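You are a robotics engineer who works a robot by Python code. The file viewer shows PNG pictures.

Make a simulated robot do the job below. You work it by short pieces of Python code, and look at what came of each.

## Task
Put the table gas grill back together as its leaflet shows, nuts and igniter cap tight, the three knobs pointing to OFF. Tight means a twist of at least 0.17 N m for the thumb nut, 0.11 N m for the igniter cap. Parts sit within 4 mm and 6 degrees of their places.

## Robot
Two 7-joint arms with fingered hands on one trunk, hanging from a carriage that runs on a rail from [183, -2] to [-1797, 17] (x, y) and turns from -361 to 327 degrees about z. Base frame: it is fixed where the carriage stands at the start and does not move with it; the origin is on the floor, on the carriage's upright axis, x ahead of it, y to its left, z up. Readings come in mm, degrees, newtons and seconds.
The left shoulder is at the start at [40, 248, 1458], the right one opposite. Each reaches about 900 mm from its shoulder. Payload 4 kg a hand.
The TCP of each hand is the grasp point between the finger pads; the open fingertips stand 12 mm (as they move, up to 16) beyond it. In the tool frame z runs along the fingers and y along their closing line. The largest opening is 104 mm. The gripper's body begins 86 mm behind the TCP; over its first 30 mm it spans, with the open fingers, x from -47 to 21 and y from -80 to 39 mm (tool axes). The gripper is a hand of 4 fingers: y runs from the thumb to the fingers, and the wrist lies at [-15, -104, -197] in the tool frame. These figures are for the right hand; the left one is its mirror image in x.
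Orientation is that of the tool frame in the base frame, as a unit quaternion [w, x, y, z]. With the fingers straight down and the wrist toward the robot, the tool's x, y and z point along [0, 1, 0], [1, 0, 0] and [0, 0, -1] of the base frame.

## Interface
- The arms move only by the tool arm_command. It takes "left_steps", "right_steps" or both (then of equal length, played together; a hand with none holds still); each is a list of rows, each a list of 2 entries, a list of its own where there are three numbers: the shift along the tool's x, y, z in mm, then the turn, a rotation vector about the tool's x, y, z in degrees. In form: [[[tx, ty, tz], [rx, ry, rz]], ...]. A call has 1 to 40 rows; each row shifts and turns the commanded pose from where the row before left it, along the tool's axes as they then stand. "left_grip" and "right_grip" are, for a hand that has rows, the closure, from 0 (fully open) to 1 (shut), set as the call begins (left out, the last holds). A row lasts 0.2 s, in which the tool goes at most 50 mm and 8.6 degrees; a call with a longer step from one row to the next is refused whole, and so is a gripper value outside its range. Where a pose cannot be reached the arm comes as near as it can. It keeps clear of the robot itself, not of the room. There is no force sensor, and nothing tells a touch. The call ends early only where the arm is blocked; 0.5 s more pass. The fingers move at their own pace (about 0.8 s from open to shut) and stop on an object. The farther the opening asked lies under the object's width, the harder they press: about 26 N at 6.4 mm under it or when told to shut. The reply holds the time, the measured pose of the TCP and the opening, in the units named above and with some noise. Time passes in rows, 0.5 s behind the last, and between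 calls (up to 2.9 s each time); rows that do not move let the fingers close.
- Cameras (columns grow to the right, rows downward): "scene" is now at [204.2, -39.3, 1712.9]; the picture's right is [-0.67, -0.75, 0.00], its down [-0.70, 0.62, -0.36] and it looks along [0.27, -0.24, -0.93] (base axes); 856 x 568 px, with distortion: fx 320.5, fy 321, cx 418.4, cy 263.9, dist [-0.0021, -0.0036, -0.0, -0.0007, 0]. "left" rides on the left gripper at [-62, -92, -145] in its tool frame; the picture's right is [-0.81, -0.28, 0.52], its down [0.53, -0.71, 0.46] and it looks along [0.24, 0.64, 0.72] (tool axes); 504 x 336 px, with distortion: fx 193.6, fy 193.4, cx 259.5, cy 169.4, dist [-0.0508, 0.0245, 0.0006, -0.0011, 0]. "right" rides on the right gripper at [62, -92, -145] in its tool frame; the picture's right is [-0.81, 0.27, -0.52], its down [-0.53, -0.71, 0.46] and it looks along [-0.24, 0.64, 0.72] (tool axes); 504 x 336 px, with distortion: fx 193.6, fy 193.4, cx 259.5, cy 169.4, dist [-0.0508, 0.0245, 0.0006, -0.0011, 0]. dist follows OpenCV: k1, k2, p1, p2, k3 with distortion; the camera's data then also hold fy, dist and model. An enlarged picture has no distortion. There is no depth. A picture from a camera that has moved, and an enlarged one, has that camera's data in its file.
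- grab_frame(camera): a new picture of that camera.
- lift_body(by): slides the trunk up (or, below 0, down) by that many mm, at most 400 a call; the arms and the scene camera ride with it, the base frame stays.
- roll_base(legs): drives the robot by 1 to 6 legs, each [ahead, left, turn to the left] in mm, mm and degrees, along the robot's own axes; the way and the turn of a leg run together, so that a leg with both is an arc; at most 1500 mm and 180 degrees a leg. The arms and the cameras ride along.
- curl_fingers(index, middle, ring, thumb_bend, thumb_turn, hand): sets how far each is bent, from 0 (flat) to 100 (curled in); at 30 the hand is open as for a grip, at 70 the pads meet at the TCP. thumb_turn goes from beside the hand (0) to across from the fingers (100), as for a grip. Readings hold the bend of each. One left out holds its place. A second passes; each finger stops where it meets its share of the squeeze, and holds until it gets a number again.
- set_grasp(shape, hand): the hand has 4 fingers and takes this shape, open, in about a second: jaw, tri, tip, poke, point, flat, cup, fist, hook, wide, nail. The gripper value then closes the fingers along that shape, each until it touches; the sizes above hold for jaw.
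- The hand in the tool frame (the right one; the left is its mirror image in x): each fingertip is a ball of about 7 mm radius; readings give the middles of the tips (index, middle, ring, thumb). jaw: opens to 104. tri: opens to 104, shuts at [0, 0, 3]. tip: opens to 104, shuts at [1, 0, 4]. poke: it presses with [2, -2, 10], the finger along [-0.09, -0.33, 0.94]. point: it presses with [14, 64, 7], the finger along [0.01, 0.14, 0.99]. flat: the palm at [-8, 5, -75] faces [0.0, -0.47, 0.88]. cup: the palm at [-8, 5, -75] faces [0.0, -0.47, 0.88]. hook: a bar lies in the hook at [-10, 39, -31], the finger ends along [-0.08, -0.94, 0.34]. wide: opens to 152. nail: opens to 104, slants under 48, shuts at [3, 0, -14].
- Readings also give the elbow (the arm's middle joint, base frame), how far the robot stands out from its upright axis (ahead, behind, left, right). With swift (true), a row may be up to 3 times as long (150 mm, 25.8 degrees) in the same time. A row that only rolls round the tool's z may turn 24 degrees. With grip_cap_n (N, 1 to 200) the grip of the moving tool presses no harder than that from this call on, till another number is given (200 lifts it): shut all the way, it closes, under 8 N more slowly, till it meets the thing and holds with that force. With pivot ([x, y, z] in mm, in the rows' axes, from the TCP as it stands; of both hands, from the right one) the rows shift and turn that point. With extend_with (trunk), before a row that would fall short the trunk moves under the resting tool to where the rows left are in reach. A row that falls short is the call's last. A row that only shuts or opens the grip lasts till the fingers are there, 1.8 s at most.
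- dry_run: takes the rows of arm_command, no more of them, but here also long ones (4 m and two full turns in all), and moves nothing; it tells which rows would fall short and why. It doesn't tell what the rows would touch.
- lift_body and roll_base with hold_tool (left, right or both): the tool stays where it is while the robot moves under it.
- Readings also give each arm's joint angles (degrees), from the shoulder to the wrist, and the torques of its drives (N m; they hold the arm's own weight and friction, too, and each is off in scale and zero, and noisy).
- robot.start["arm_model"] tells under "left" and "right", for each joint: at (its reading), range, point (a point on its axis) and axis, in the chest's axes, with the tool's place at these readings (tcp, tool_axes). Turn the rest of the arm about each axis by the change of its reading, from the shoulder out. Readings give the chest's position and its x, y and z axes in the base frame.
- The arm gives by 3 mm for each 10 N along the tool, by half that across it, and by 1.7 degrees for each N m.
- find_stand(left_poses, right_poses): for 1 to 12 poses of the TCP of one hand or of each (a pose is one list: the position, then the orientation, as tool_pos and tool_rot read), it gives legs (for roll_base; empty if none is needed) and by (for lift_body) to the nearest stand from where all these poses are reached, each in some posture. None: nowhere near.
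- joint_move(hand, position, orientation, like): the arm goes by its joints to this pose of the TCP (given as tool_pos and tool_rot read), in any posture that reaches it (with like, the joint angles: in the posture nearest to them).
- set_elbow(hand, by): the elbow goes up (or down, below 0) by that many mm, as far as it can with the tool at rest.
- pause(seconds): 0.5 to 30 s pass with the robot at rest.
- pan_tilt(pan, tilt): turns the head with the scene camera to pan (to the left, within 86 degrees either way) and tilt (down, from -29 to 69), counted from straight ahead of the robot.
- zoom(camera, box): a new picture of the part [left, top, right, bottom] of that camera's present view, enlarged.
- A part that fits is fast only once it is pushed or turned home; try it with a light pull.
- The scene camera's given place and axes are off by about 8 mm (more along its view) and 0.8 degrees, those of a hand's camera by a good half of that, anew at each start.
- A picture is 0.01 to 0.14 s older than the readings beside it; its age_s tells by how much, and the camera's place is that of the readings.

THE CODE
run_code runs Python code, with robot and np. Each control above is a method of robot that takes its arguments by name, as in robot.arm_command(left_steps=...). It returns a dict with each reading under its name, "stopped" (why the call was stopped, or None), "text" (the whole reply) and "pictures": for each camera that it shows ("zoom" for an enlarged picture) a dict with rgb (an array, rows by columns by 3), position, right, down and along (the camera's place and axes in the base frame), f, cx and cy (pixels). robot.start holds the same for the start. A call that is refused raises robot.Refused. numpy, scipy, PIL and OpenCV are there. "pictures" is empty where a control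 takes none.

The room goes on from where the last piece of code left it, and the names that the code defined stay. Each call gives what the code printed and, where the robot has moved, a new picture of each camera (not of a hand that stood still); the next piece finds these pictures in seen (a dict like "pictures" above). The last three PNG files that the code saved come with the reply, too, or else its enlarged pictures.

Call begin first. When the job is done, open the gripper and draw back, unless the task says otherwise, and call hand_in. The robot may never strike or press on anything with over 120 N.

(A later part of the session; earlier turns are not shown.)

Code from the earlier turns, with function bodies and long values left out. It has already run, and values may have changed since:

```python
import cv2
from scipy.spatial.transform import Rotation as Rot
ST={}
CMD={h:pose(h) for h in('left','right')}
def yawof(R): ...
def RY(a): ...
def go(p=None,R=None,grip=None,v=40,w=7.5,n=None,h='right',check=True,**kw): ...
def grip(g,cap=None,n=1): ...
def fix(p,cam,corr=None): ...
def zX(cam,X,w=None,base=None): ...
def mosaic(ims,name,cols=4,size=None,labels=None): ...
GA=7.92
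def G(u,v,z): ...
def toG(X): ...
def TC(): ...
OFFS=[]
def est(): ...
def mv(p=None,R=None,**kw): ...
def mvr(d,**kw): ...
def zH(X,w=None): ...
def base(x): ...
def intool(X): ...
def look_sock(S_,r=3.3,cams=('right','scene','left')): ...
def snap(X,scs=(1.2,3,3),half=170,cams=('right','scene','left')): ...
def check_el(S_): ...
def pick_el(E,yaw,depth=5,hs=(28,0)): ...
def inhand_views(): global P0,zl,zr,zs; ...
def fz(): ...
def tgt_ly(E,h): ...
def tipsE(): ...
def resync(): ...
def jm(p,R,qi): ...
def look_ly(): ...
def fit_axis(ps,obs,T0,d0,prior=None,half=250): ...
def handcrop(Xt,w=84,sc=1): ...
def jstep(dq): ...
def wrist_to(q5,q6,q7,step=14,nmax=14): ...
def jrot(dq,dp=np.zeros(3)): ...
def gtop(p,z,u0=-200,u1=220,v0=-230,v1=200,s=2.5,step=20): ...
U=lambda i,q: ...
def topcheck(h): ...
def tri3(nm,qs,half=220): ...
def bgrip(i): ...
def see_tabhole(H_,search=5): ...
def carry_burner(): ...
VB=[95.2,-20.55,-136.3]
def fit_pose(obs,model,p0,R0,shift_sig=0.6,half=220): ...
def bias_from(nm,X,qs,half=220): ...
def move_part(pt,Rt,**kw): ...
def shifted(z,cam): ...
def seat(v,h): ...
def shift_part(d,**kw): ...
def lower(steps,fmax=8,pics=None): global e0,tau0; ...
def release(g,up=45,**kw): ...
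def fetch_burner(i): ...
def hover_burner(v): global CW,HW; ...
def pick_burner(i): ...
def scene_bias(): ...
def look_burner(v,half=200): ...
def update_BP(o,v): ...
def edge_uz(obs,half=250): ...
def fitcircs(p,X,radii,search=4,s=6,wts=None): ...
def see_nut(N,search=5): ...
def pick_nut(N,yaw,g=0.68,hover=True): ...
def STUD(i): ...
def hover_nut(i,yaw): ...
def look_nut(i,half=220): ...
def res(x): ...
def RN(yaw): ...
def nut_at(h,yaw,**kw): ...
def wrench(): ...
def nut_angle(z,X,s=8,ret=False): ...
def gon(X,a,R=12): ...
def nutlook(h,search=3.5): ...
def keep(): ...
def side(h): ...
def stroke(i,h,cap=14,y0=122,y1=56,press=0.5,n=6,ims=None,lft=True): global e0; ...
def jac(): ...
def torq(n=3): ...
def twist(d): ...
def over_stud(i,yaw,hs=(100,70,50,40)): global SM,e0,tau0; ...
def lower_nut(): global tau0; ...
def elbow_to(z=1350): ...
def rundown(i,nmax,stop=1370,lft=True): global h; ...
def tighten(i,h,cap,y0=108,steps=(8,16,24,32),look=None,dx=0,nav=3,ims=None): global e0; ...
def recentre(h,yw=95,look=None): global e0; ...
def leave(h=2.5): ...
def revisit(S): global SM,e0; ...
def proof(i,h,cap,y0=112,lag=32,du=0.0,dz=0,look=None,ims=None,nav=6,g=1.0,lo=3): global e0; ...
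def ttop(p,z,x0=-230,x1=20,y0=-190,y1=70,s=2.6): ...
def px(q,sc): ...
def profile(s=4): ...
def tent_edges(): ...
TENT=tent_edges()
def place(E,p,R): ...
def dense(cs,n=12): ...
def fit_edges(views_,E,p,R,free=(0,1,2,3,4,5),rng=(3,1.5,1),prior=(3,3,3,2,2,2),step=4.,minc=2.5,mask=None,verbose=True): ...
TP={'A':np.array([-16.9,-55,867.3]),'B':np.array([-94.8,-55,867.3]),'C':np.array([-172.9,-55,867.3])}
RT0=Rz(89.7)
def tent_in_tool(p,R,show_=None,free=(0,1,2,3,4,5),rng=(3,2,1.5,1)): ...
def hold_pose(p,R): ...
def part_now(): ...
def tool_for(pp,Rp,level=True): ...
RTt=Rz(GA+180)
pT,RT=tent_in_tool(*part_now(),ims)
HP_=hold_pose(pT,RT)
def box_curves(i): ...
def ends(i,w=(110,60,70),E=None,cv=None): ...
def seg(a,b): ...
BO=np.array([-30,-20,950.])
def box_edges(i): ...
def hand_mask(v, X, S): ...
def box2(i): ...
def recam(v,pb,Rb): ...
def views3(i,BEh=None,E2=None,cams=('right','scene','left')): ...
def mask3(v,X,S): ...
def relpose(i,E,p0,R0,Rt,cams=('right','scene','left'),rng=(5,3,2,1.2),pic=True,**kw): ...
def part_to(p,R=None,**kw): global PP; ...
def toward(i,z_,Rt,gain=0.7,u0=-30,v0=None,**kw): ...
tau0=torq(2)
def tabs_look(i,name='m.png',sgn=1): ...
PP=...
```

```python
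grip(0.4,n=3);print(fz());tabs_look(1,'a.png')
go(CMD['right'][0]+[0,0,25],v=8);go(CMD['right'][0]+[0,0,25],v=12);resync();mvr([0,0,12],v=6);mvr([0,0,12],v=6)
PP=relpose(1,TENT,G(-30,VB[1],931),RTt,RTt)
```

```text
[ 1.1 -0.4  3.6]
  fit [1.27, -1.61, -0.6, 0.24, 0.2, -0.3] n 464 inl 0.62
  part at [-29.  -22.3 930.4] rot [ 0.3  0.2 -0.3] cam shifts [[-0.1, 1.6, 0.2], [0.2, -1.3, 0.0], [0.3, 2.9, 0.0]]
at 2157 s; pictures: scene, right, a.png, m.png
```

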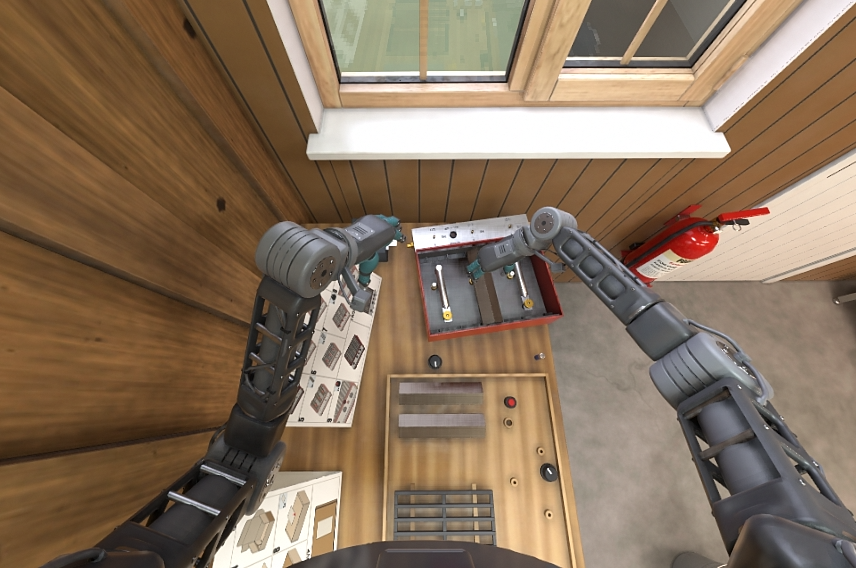

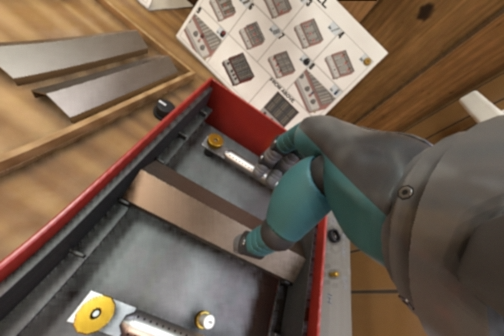

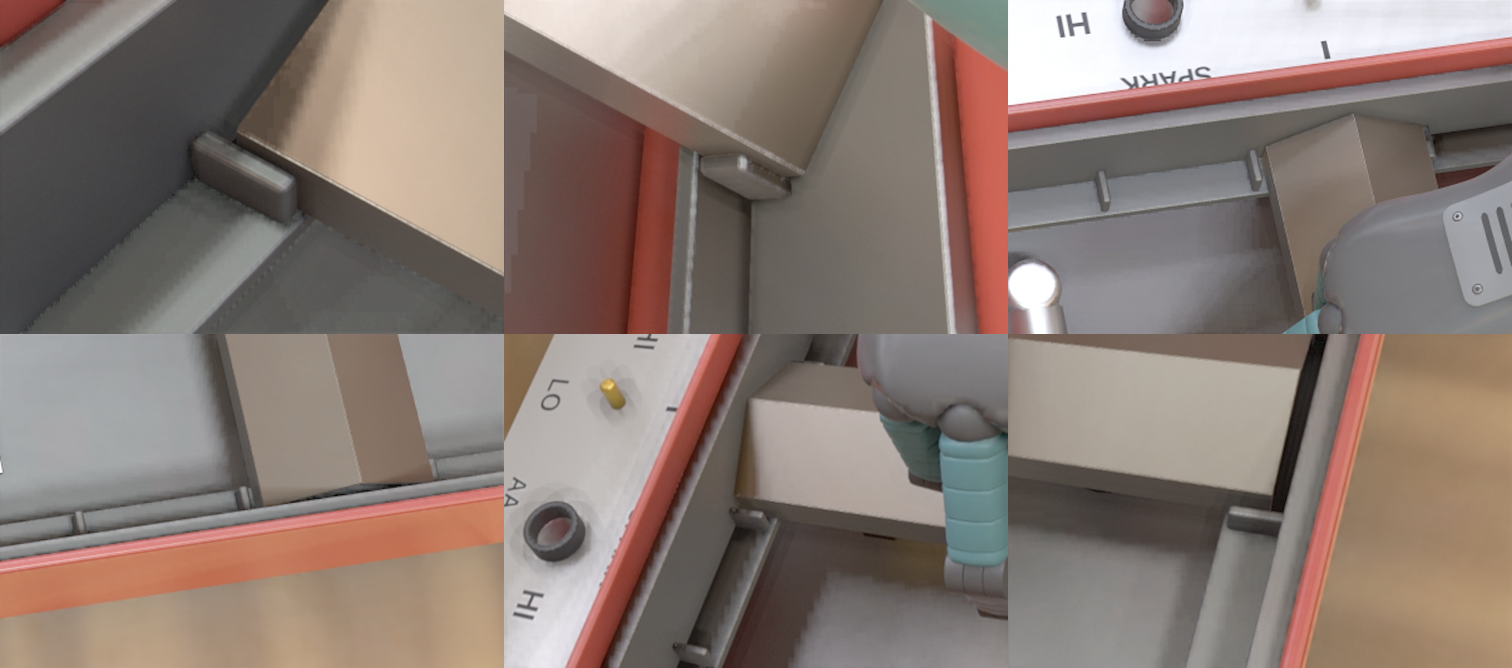

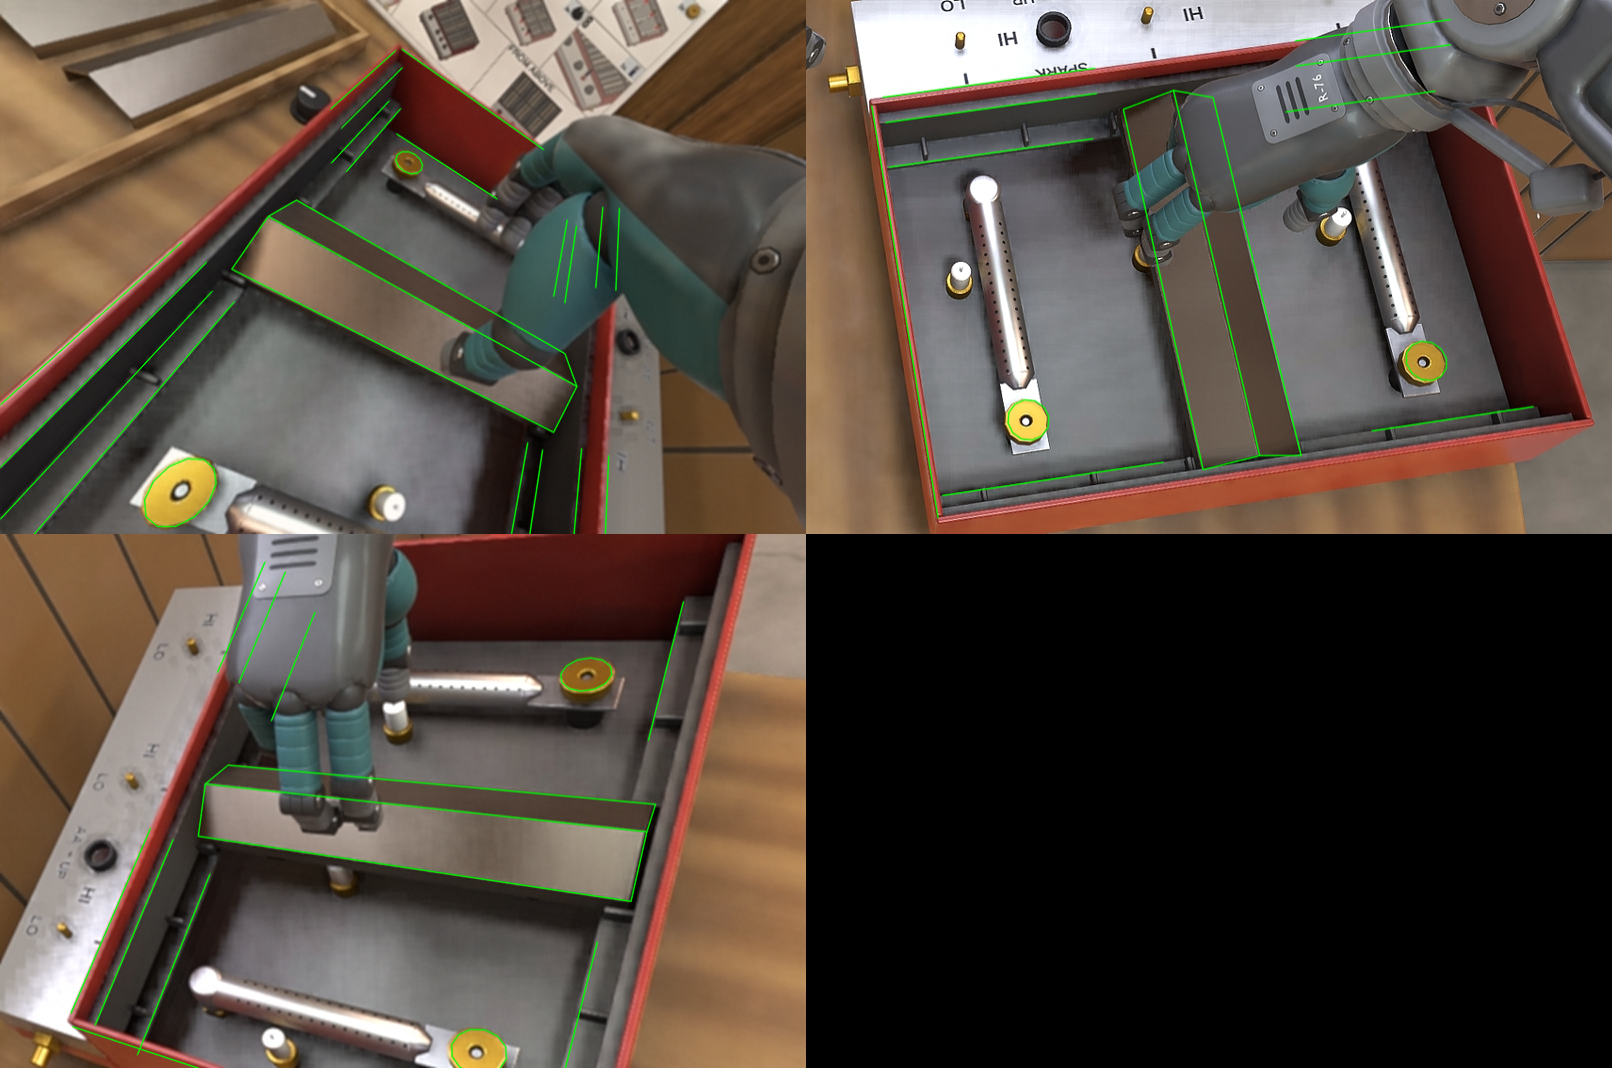

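```python
def pick_tent(P0,bx,g=0.42):
    global pT,RT,tau0,HP_
    grip(g,cap=11,n=2);mv(np.r_[P0[:2],1060],RY(0));elbow_to(1340);resync()
    for zz in(1000,960,935,920): mv(np.r_[P0[:2],zz],RY(-0.3),v=25)
    v2=zX('scene',P0,150);p2,R2=fit_edges([v2],TENT,P0,RT0,free=(0,1,5),rng=(5,3,1.5,1),prior=(9,9,9,3,3,3));print('scene',p2)
    ims=[];pT,RT=tent_in_tool(p2+[1,0,2],Rot.from_rotvec(np.radians([1.1,.7,.4])).as_matrix()@R2,ims,rng=(4,3,2,1.5,1))
    t=intool(pT);assert np.abs(t[:2]).max()<6
    yw=yawof(CMD['right'][1])+np.degrees(np.arctan2(RT[1,0],RT[0,0]))-90-np.degrees(np.arctan2(est()[1][1,1],est()[1][0,1]))-0.4
    mv(CMD['right'][0]+CMD['right'][1]@[t[0],t[1],0]+[0,0,-10],RY(yw),v=10);mvr([0,0,-10],v=10);pT,RT=tent_in_tool(pT,RT)
    t=intool(pT);mvr(CMD['right'][1]@[t[0]*.8,t[1]*.8-0.3,0]+[0,0,-3],v=5);tau0=torq(2)
    left=t[2]-3-11.8
    for k in range(4):
        mvr([0,0,-left/4],v=3);f=fz();print(OFFS[-1][0],f)
        if f[2]>4: break
    pT,RT=tent_in_tool(pT,RT,ims);assert intool(pT)[2]<14.5
    grip(1.0,cap=11,n=4);print(ST['right_opening'],ST['right_fingertips']);pT,RT=tent_in_tool(pT,RT)
    mvr([0,0,8],v=3);pT,RT=tent_in_tool(pT+[0,0,7],RT,ims);HP_=hold_pose(pT,RT);mosaic(ims,'m.png',2)
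mv([200,-190,1060],RY(GA+90),v=30);mv([200,-190,1060],RY(0));base(-530)
pick_tent(TP['B']+[0,1.2,0],-530)
```

```text
base [-527.4    5.4 1557.7] hd 0.06 [526.0, 94.0, 337.0, 506.0]
elbow [-303.4, -396.1, 1337.2] None
  fit [0.79, -0.46, 0.0, 0.0, 0.0, -0.04] n 168 inl 0.70
scene [-94.  -54.3 867.3]
  fit [0.04, -1.01, 0.82, 0.11, -0.07, 0.24] n 220 inl 0.94
  in tool [-0.6  3.4 49.9] long axis [-0.4, -1.4] up [-1.4, 0.3]
  fit [0.11, 0.68, -0.62, -0.25, -0.04, -0.04] n 219 inl 0.93
  in tool [ 0.6  0.7 30.4] long axis [-0.3, -1.2] up [-1.2, 0.2]
[-1.  -0.6  0.5] [ 0.8  0.  -1.4]
[-1.7  0.4 -0.6] [-0.7 -0.7  0.8]
  ! tracking error [-3.6 -0.9 -0.9] at [-91.1 -53.9 885.3]
[-3.6 -0.9 -0.9] [-0.1 -0.6 -0.3]
[-2.5 -0.7  1.5] [-1.5 -0.3  3.5]
  fit [0.13, -0.68, -0.71, -0.12, -0.11, 0.0] n 207 inl 0.85
  in tool [-1.   0.6 12.8] long axis [-0.4, -1.0] up [-1.0, 0.1]
50.6 [[8.3, 31.7, 2.9], [-7.7, 32.3, 4.1], [-25.9, -6.7, -62.5], [0.5, -34.6, 2.5]]
  fit [-0.23, 0.25, 0.99, 0.0, -0.11, 0.13] n 207 inl 0.86
  in tool [-0.7  0.4 11.8] long axis [-0.5, -1.0] up [-1.0, 0.0]
  fit [0.56, 0.66, 0.07, -0.73, -0.73, -0.91] n 191 inl 0.84
  in tool [-0.1  0.9 12.5] long axis [0.4, -0.3] up [-0.3, -0.7]
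at 2178 s; pictures: scene, right, left, m.png
```

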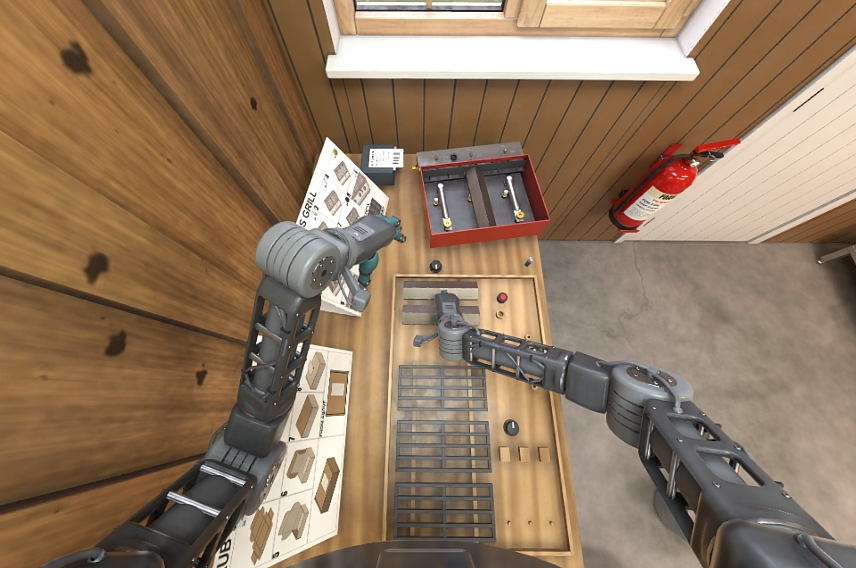

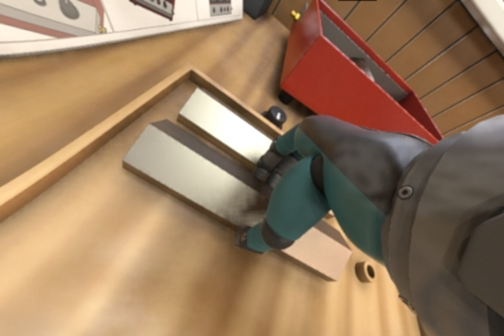

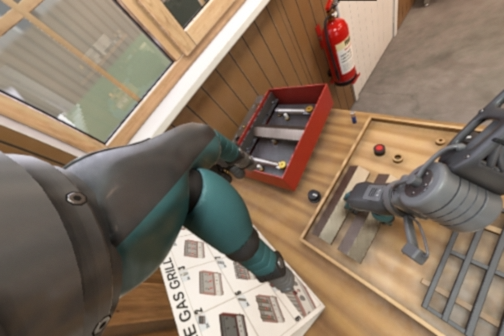

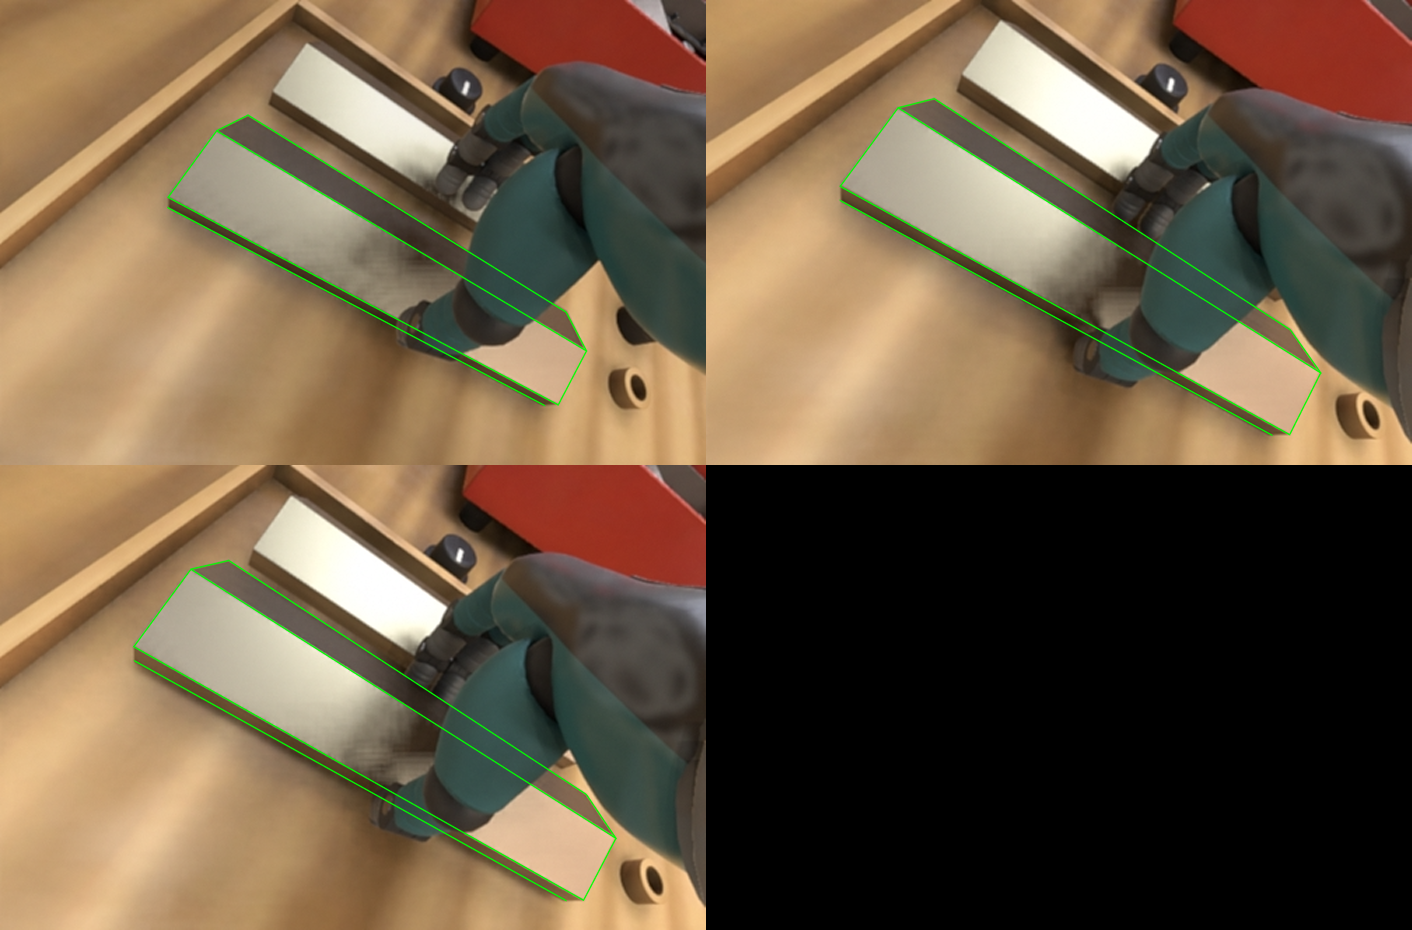

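```python
WB=np.radians([0.4,1.05,-0.4])
def hcam(p):
    """hand picture with the camera placed by the filtered pose"""
    raw=p.get('raw',p);t,Rc=TC();pe,Re=est();q=dict(raw);q['position']=pe+Re@t;q['right'],q['down'],q['along']=(Re@Rc).T
    q=dict(fix(q,'right'));D=Rot.from_rotvec(-Re@WB).as_matrix();c=pe+Re@[0,0,3.]
    q['position']=c+D@(np.array(q['position'])-c)
    for k in('right','down','along'): q[k]=D@np.array(q[k])
    return q
def tool_for(pp,Rp):
    R=Rp@HP_[1].T;return pp-R@HP_[0],R
PLACED={1:G(-29.5,-21.3,931)}
def nutring(j):
    t=np.radians(np.arange(0,361,30));return [seg([-95.8+11.7*np.cos(t[k]),VB[j]+11.7*np.sin(t[k]),932.7],[-95.8+11.7*np.cos(t[k+1]),VB[j]+11.7*np.sin(t[k+1]),932.7]) for k in range(12)]
def placed_edges():
    return [(toG(p)+a,toG(p)+b) for p in PLACED.values() for a,b in TENT]
def spans(i,lo,hi,a,b):
    out=[];cuts=sorted([(VB[i]+a,VB[i]+b)]+[(VB[j]-45,VB[j]+45) for j in PLACED]);x=lo
    for c0,c1 in cuts:
        if c0-x>10: out.append((x,c0))
        x=max(x,c1)
    if hi-x>10: out.append((x,hi))
    return out
def box_edges(i):
    s=1 if est()[1][1,1]>0 else -1;E=[]
    for a,b in spans(i,-190,150,*((-40,75) if s>0 else(-75,40))):
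        for u,z_ in((-130.3,930),(-142.5,930),(70,930),(82.5,930)): E.append(seg([u,a,z_],[u,b,z_]))
    for a,b in ((-190,VB[i]-45),(VB[i]+45,150)):
        if b-a>10:
            for u,z_ in((-142.5,969),(-152.4,979),(82.5,969),(94.3,979)): E.append(seg([u,a,z_],[u,b,z_]))
    E+=[seg([-150,157,979],[90,157,979]),seg([-150,-197.3,979],[90,-197.3,979])]+placed_edges()
    for j in range(3):
        if j!=i and j not in PLACED: E+=nutring(j)
    return {k:(a-BO,b-BO) for k,(a,b) in enumerate(E)}
def box2(i):
    E=[]
    for a,b in spans(i,-190,150,-75,45): E+=[seg([70,a,930],[70,b,930]),seg([-130.3,a,930],[-130.3,b,930])]
    for a,b in ((-190,VB[i]-75),(VB[i]+45,150)):
        if b-a>10: E+=[seg([82.5,a,969],[82.5,b,969]),seg([94.3,a,979],[94.3,b,979])]
    E+=[seg([-150,157,979],[90,157,979]),seg([-150,-197.3,979],[90,-197.3,979])]+placed_edges()
    for j in range(3):
        if j!=i and j not in PLACED: E+=nutring(j)
    return [(a-BO,b-BO) for a,b in E]
pT,RT=tent_in_tool(pT,Rot.from_rotvec(-est()[1]@WB).as_matrix()@RT);HP_=hold_pose(pT,RT)
mvr([0,0,40],v=12);mv([-94,-60,1060],v=25);mv([-140,-230,1060],v=25);mv(None,RY(GA+90),w=5)
elbow_to(1380);resync()
base(-215)
for z_,v_ in((1020,20),(1000,10),(988,10)): mv(*tool_for(G(-30,VB[2],z_),RTt),v=v_)
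pT,RT=tent_in_tool(*part_now());HP_=hold_pose(pT,RT)
PP=relpose(2,TENT,pT,RT,RTt)
```

```text
fit [0.07, -0.18, -0.03, -0.02, -0.02, 0.0] n 194 inl 0.87
  in tool [-0.3  1.  12.5] long axis [0.8, 0.8] up [0.8, -1.2]
elbow [-392.4, -502.2, 1386.6] None
base [-212.7    2.3 1557.6] hd 0.06 [526.0, 94.0, 337.0, 588.0]
  fit [0.93, -1.38, 1.57, -1.13, -1.89, 0.13] n 210 inl 0.88
  in tool [-1.  -0.5 11. ] long axis [0.7, 2.5] up [2.5, 0.2]
  fit [0.23, 0.38, -2.58, -0.91, 1.01, 0.18] n 459 inl 0.75
  part at [ -29.4 -137.3  987.1] rot [-2.  -0.9  0.2] cam shifts [[-0.0, 2.6, -1.1], [0.2, -0.9, 0.0], [0.5, 1.3, 0.0]]
at 2196 s; pictures: scene, right, left, m.png
```

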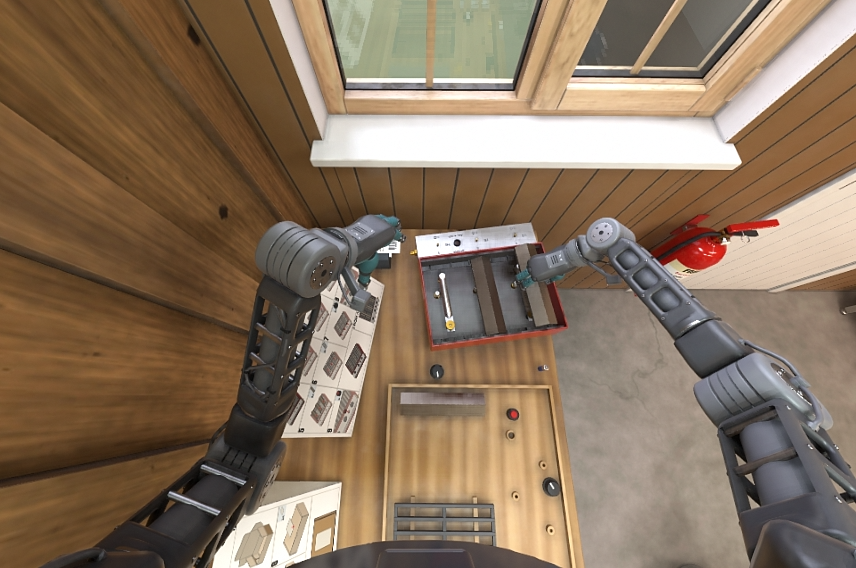

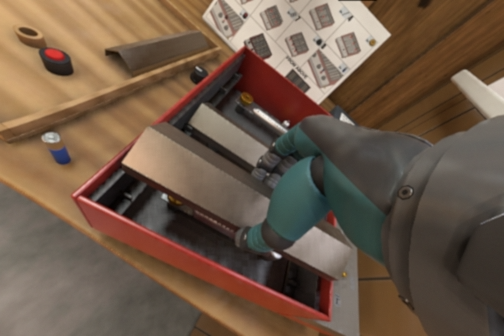

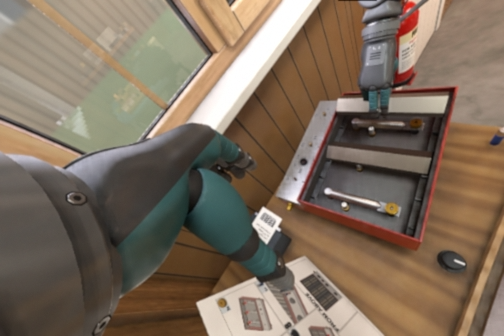

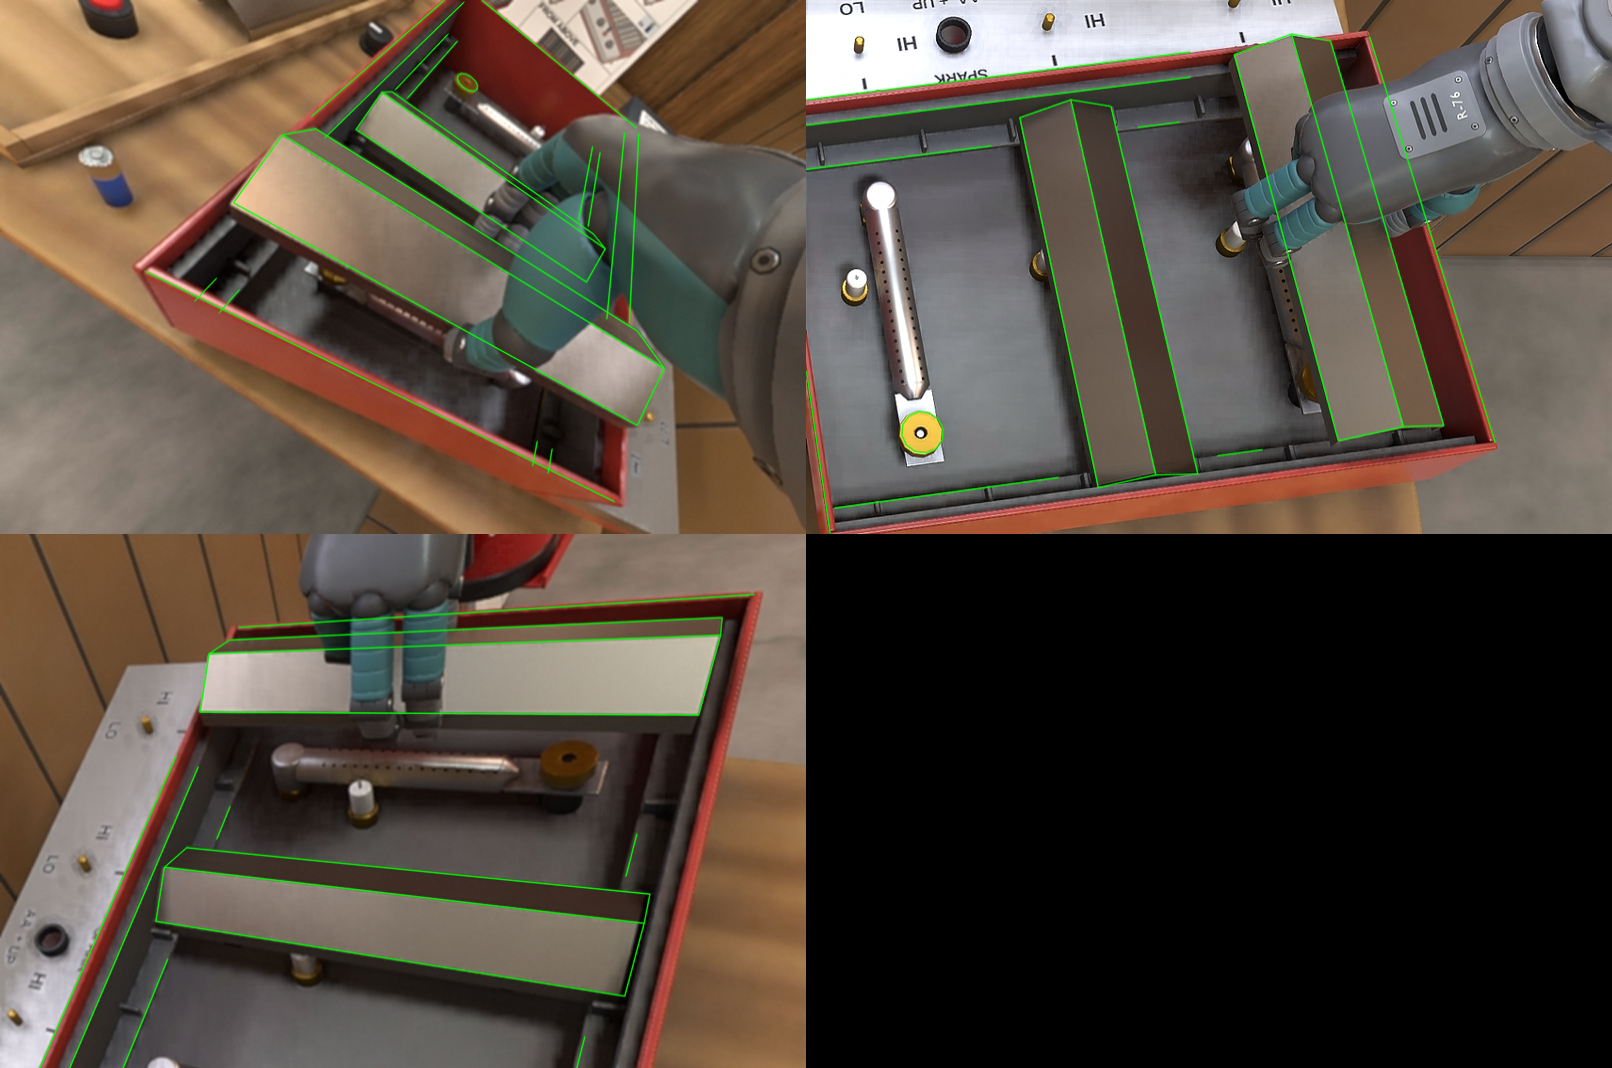

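```python
def lower_tent(i,Rt,zs_,gain=0.6,**kw):
    global PP,tau0
    for z_ in zs_:
        toward(i,z_,Rt,gain=gain,v=3);f=fz();print('z',z_,'force',f);PP=relpose(i,TENT,*PP,Rt,pic=z_==zs_[-1],rng=(3,2,1.2),**kw)
        if f[2]>4.5 or abs(toG(PP[0])[2]-z_)>4: return False
        if z_>970: tau0=torq(2)
    return True
tau0=torq(2)
print(lower_tent(2,RTt,(979,974,972)))
```

```text
z 979 force [-0.1  0.4 -0.2]
  fit [-1.01, 0.2, 0.96, -0.38, -0.08, 0.17] n 459 inl 0.78
  part at [ -30.7 -136.3  980. ] rot [-1.2 -0.4  0.2] cam shifts [[0.4, 3.2, -2.2], [0.2, -1.0, 0.0], [0.6, 1.2, 0.0]]
z 974 force [ 0.  -0.4  0.5]
  fit [0.25, -0.13, -1.15, 0.52, 0.45, -0.07] n 462 inl 0.73
  part at [ -30.1 -136.5  972.9] rot [0.1 0.2 0. ] cam shifts [[-2.3, 1.4, -1.0], [0.1, -1.0, 0.0], [0.5, 1.3, 0.0]]
z 972 force [-0.3 -0.3  0.2]
  fit [0.68, -0.02, 0.84, -0.18, -0.09, 0.13] n 455 inl 0.74
  part at [ -29.4 -136.5  972.8] rot [-0.1  0.   0.1] cam shifts [[-1.8, 2.0, -2.4], [0.1, -0.9, 0.0], [0.3, 1.2, 0.0]]
True
at 2200 s; pictures: scene, right, m.png
```

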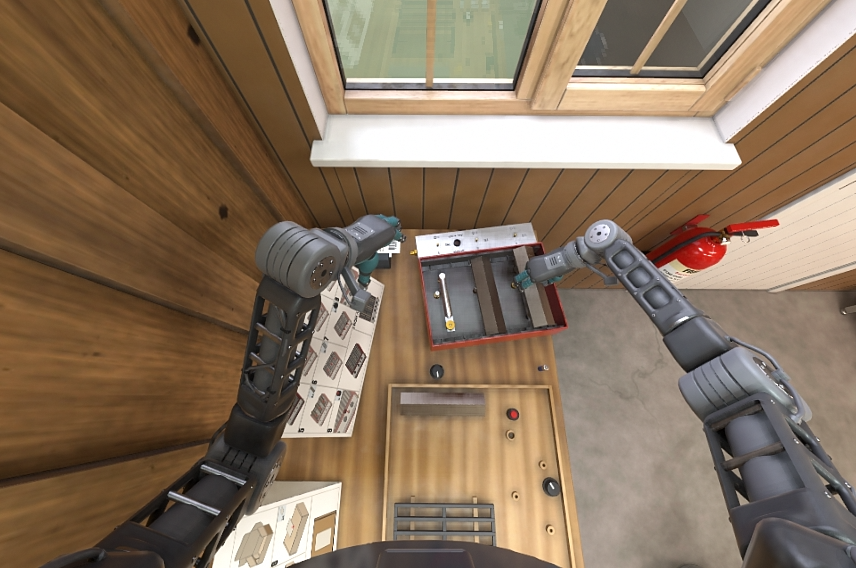

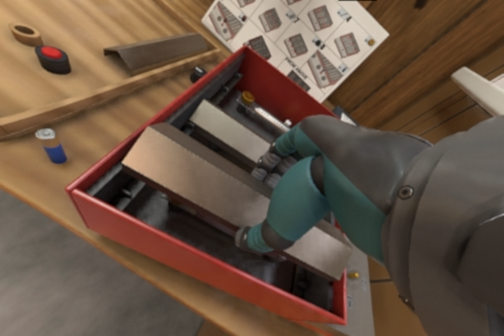

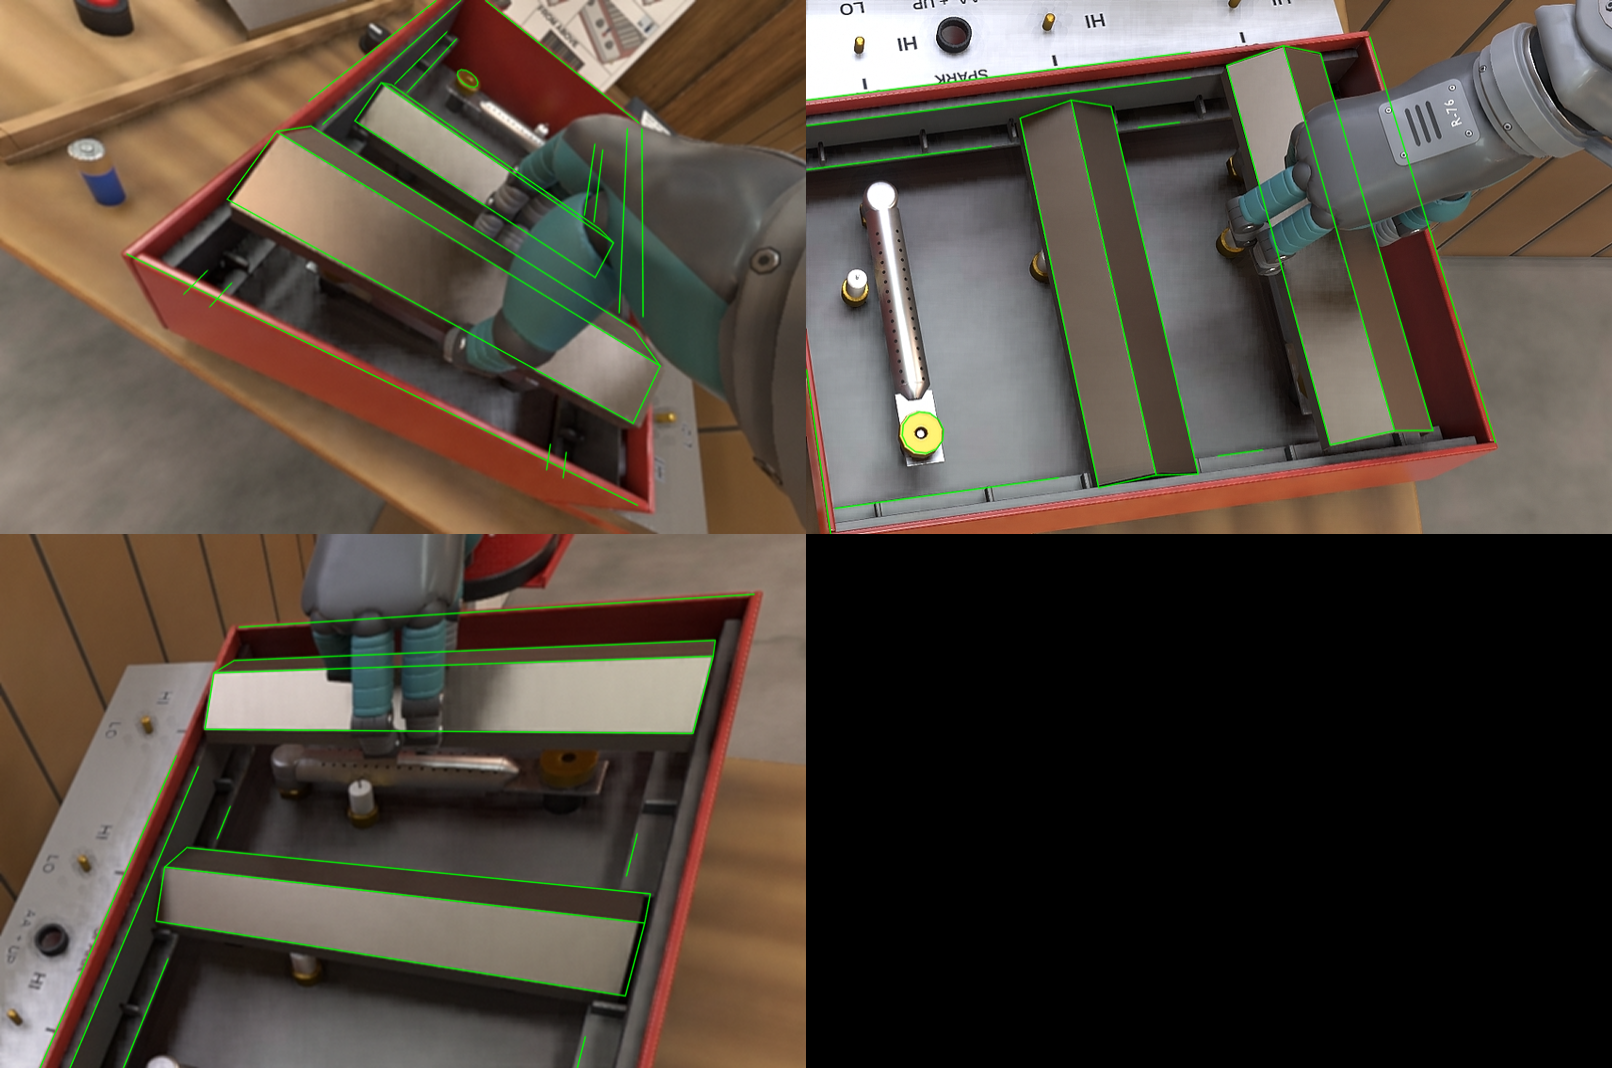

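```python
ok=lower_tent(2,RTt,(968,964,955,947,943),gain=0.5);print(ok)
tabs_look(2,'a.png')
```

```text
z 968 force [-0.1 -0.1  0.5]
  fit [-0.15, -0.36, -0.56, -0.12, 0.08, 0.05] n 456 inl 0.74
  part at [ -29.9 -136.7  967.4] rot [-0.2  0.1  0.1] cam shifts [[-2.8, 2.1, -1.4], [0.1, -0.8, 0.0], [0.3, 1.2, 0.0]]
z 964 force [ 0.4  0.  -0.3]
  fit [0.38, 0.28, 0.81, 0.16, -0.02, 1.61] n 451 inl 0.78
  part at [ -29.5 -136.3  964.8] rot [0.1 0.  1.7] cam shifts [[0.2, 3.1, -2.2], [0.2, -0.9, 0.0], [0.5, 1.4, 0.0]]
z 955 force [ 0.8  0.  -0.4]
  fit [-1.44, 0.1, -0.85, 0.12, 0.2, -1.94] n 451 inl 0.75
  part at [ -31.2 -136.   954.1] rot [ 0.2  0.2 -1.1] cam shifts [[-0.0, 2.2, -1.3], [0.1, -0.9, 0.0], [0.5, 1.4, 0.0]]
z 947 force [ 0.6 -0.1  0.8]
  fit [-0.92, -0.27, 1.21, -0.01, -0.21, -0.02] n 436 inl 0.77
  part at [ -31.5 -136.3  948.2] rot [ 0.1 -0.1 -0.6] cam shifts [[-0.6, 3.7, -3.8], [0.2, -0.9, 0.0], [0.2, 1.3, 0.0]]
z 943 force [ 0.4 -0.9  1.3]
  fit [0.31, 0.16, -1.35, -0.0, -0.17, 0.95] n 441 inl 0.67
  part at [ -30.4 -136.2  941.7] rot [-0.  -0.2  0.7] cam shifts [[0.1, 3.2, -2.4], [0.2, -0.9, 0.0], [0.3, 1.2, 0.0]]
True
at 2205 s; pictures: scene, right, m.png, a.png
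```

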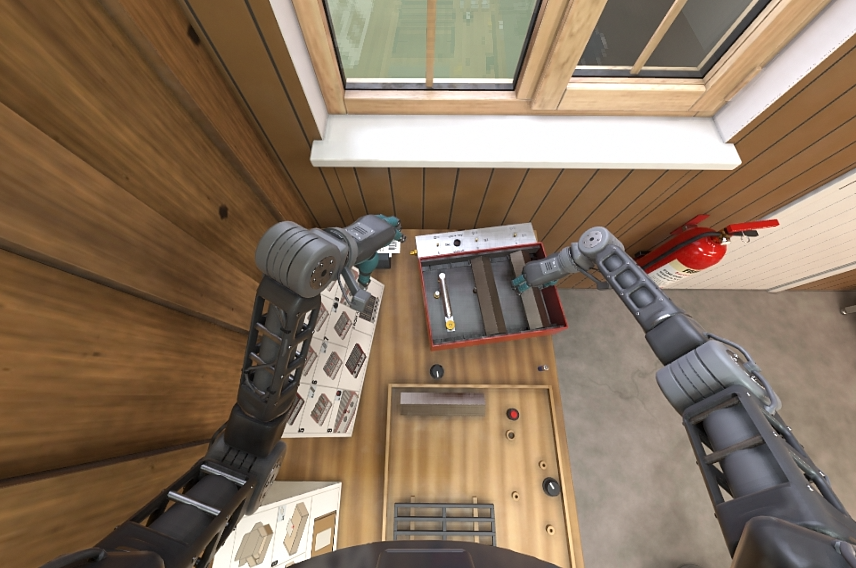

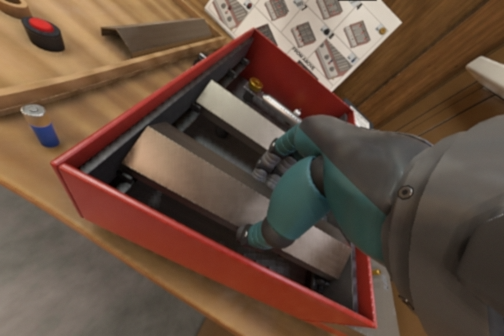

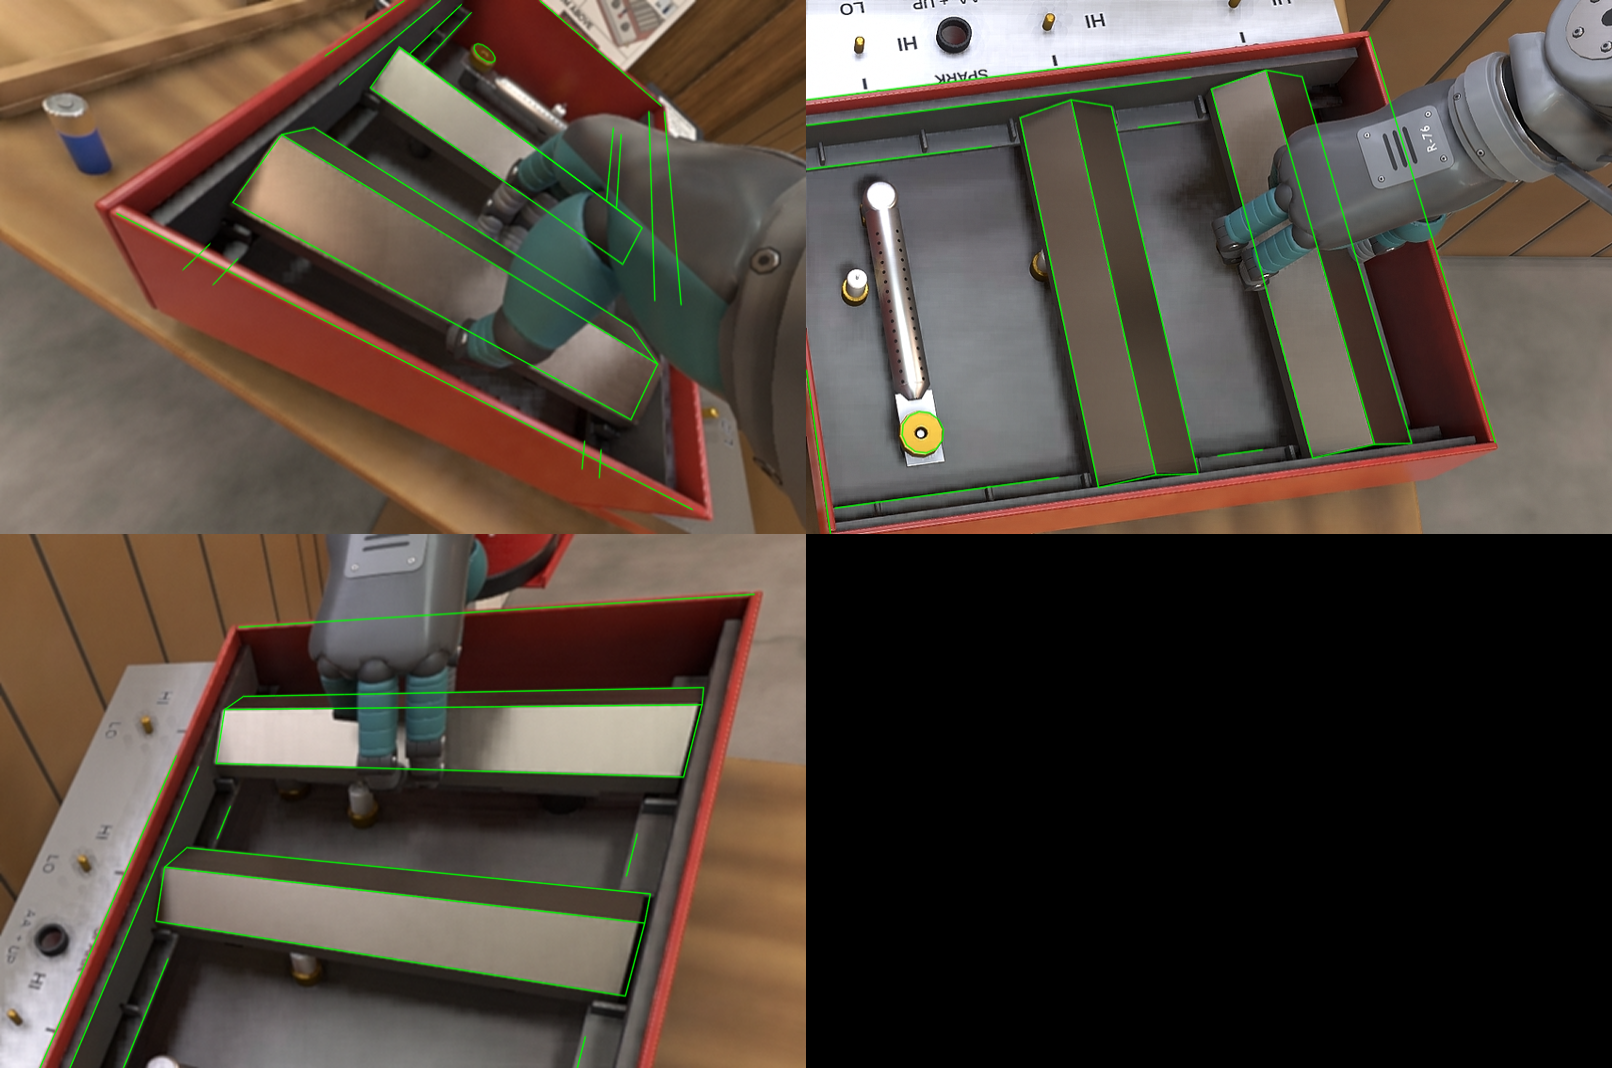

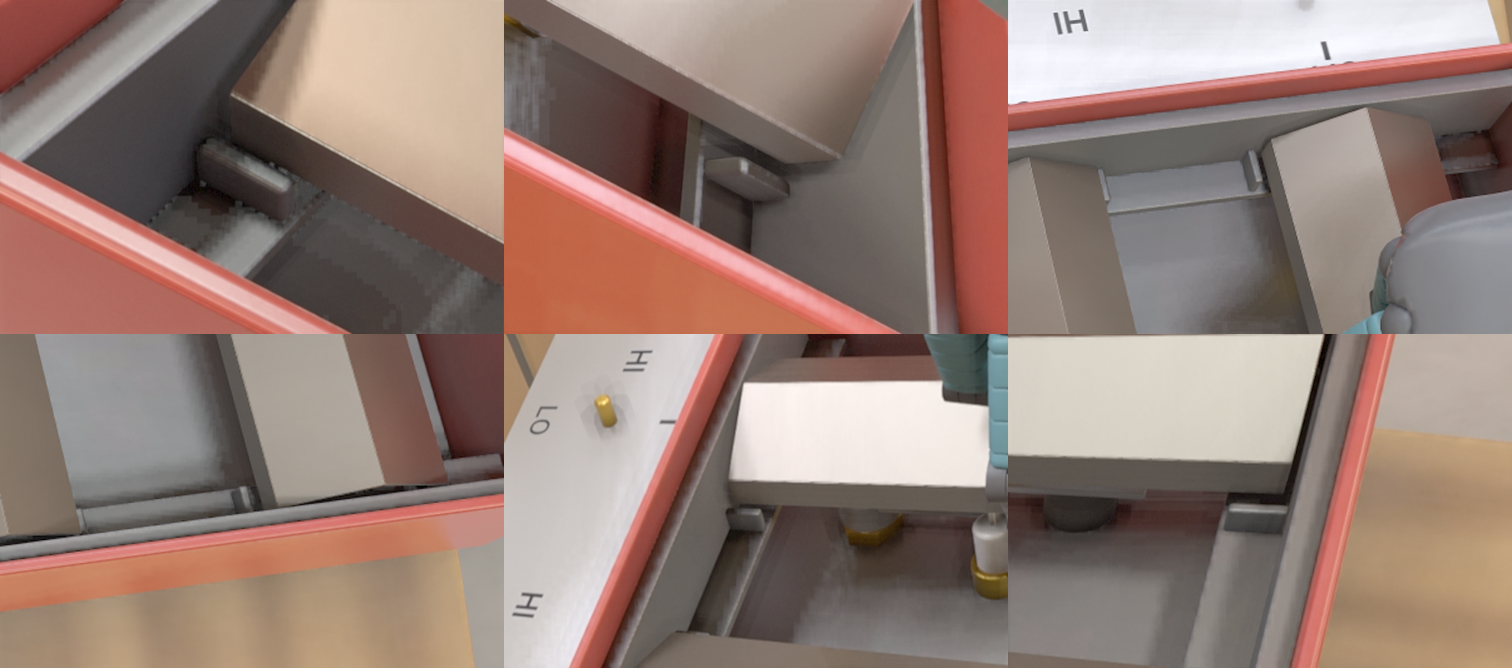

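```python
ok=lower_tent(2,RTt,(941,938,935,932,930),gain=0.5);print(ok)
tabs_look(2,'a.png')
```

```text
z 941 force [ 1.  -0.2 -0. ]
  fit [0.36, 0.57, -0.47, -0.01, 1.29, -0.01] n 452 inl 0.74
  part at [ -29.8 -135.7  940.5] rot [0.2 1.2 0.3] cam shifts [[-0.0, 2.2, -1.6], [0.2, -0.8, 0.0], [0.2, 1.2, 0.0]]
z 938 force [ 0.6 -0.5  0.5]
  fit [-0.27, -0.62, 0.85, 0.01, -0.37, 0.22] n 449 inl 0.69
  part at [ -30.2 -136.6  938.9] rot [0.  0.2 0.4] cam shifts [[-0.2, 3.3, -2.7], [0.2, -1.0, 0.0], [0.5, 1.3, 0.0]]
z 935 force [ 0.4  0.2 -0.2]
  fit [-0.15, 0.86, -0.26, 0.05, -0.45, 0.3] n 437 inl 0.82
  part at [ -30.1 -135.6  934.7] rot [ 0.  -0.3  0.5] cam shifts [[-0.6, 3.3, -2.8], [0.2, -0.9, 0.0], [0.2, 1.2, 0.0]]
z 932 force [ 1.  -0.9  2.3]
  fit [0.72, -0.72, -1.18, -0.26, 0.14, -0.56] n 457 inl 0.65
  part at [ -29.5 -136.7  930.8] rot [-0.2  0.  -0.3] cam shifts [[0.2, 2.3, -0.4], [0.3, -0.9, 0.0], [0.3, 1.3, 0.0]]
z 930 force [ 1.1 -0.4  2.6]
  fit [0.36, -0.1, 0.74, -0.06, 0.05, -0.19] n 460 inl 0.66
  part at [ -29.4 -136.7  930.7] rot [-0.2  0.1 -0.3] cam shifts [[-0.2, 2.4, -0.6], [0.2, -0.9, 0.0], [0.4, 1.2, 0.0]]
True
at 2208 s; pictures: scene, right, m.png, a.png
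```

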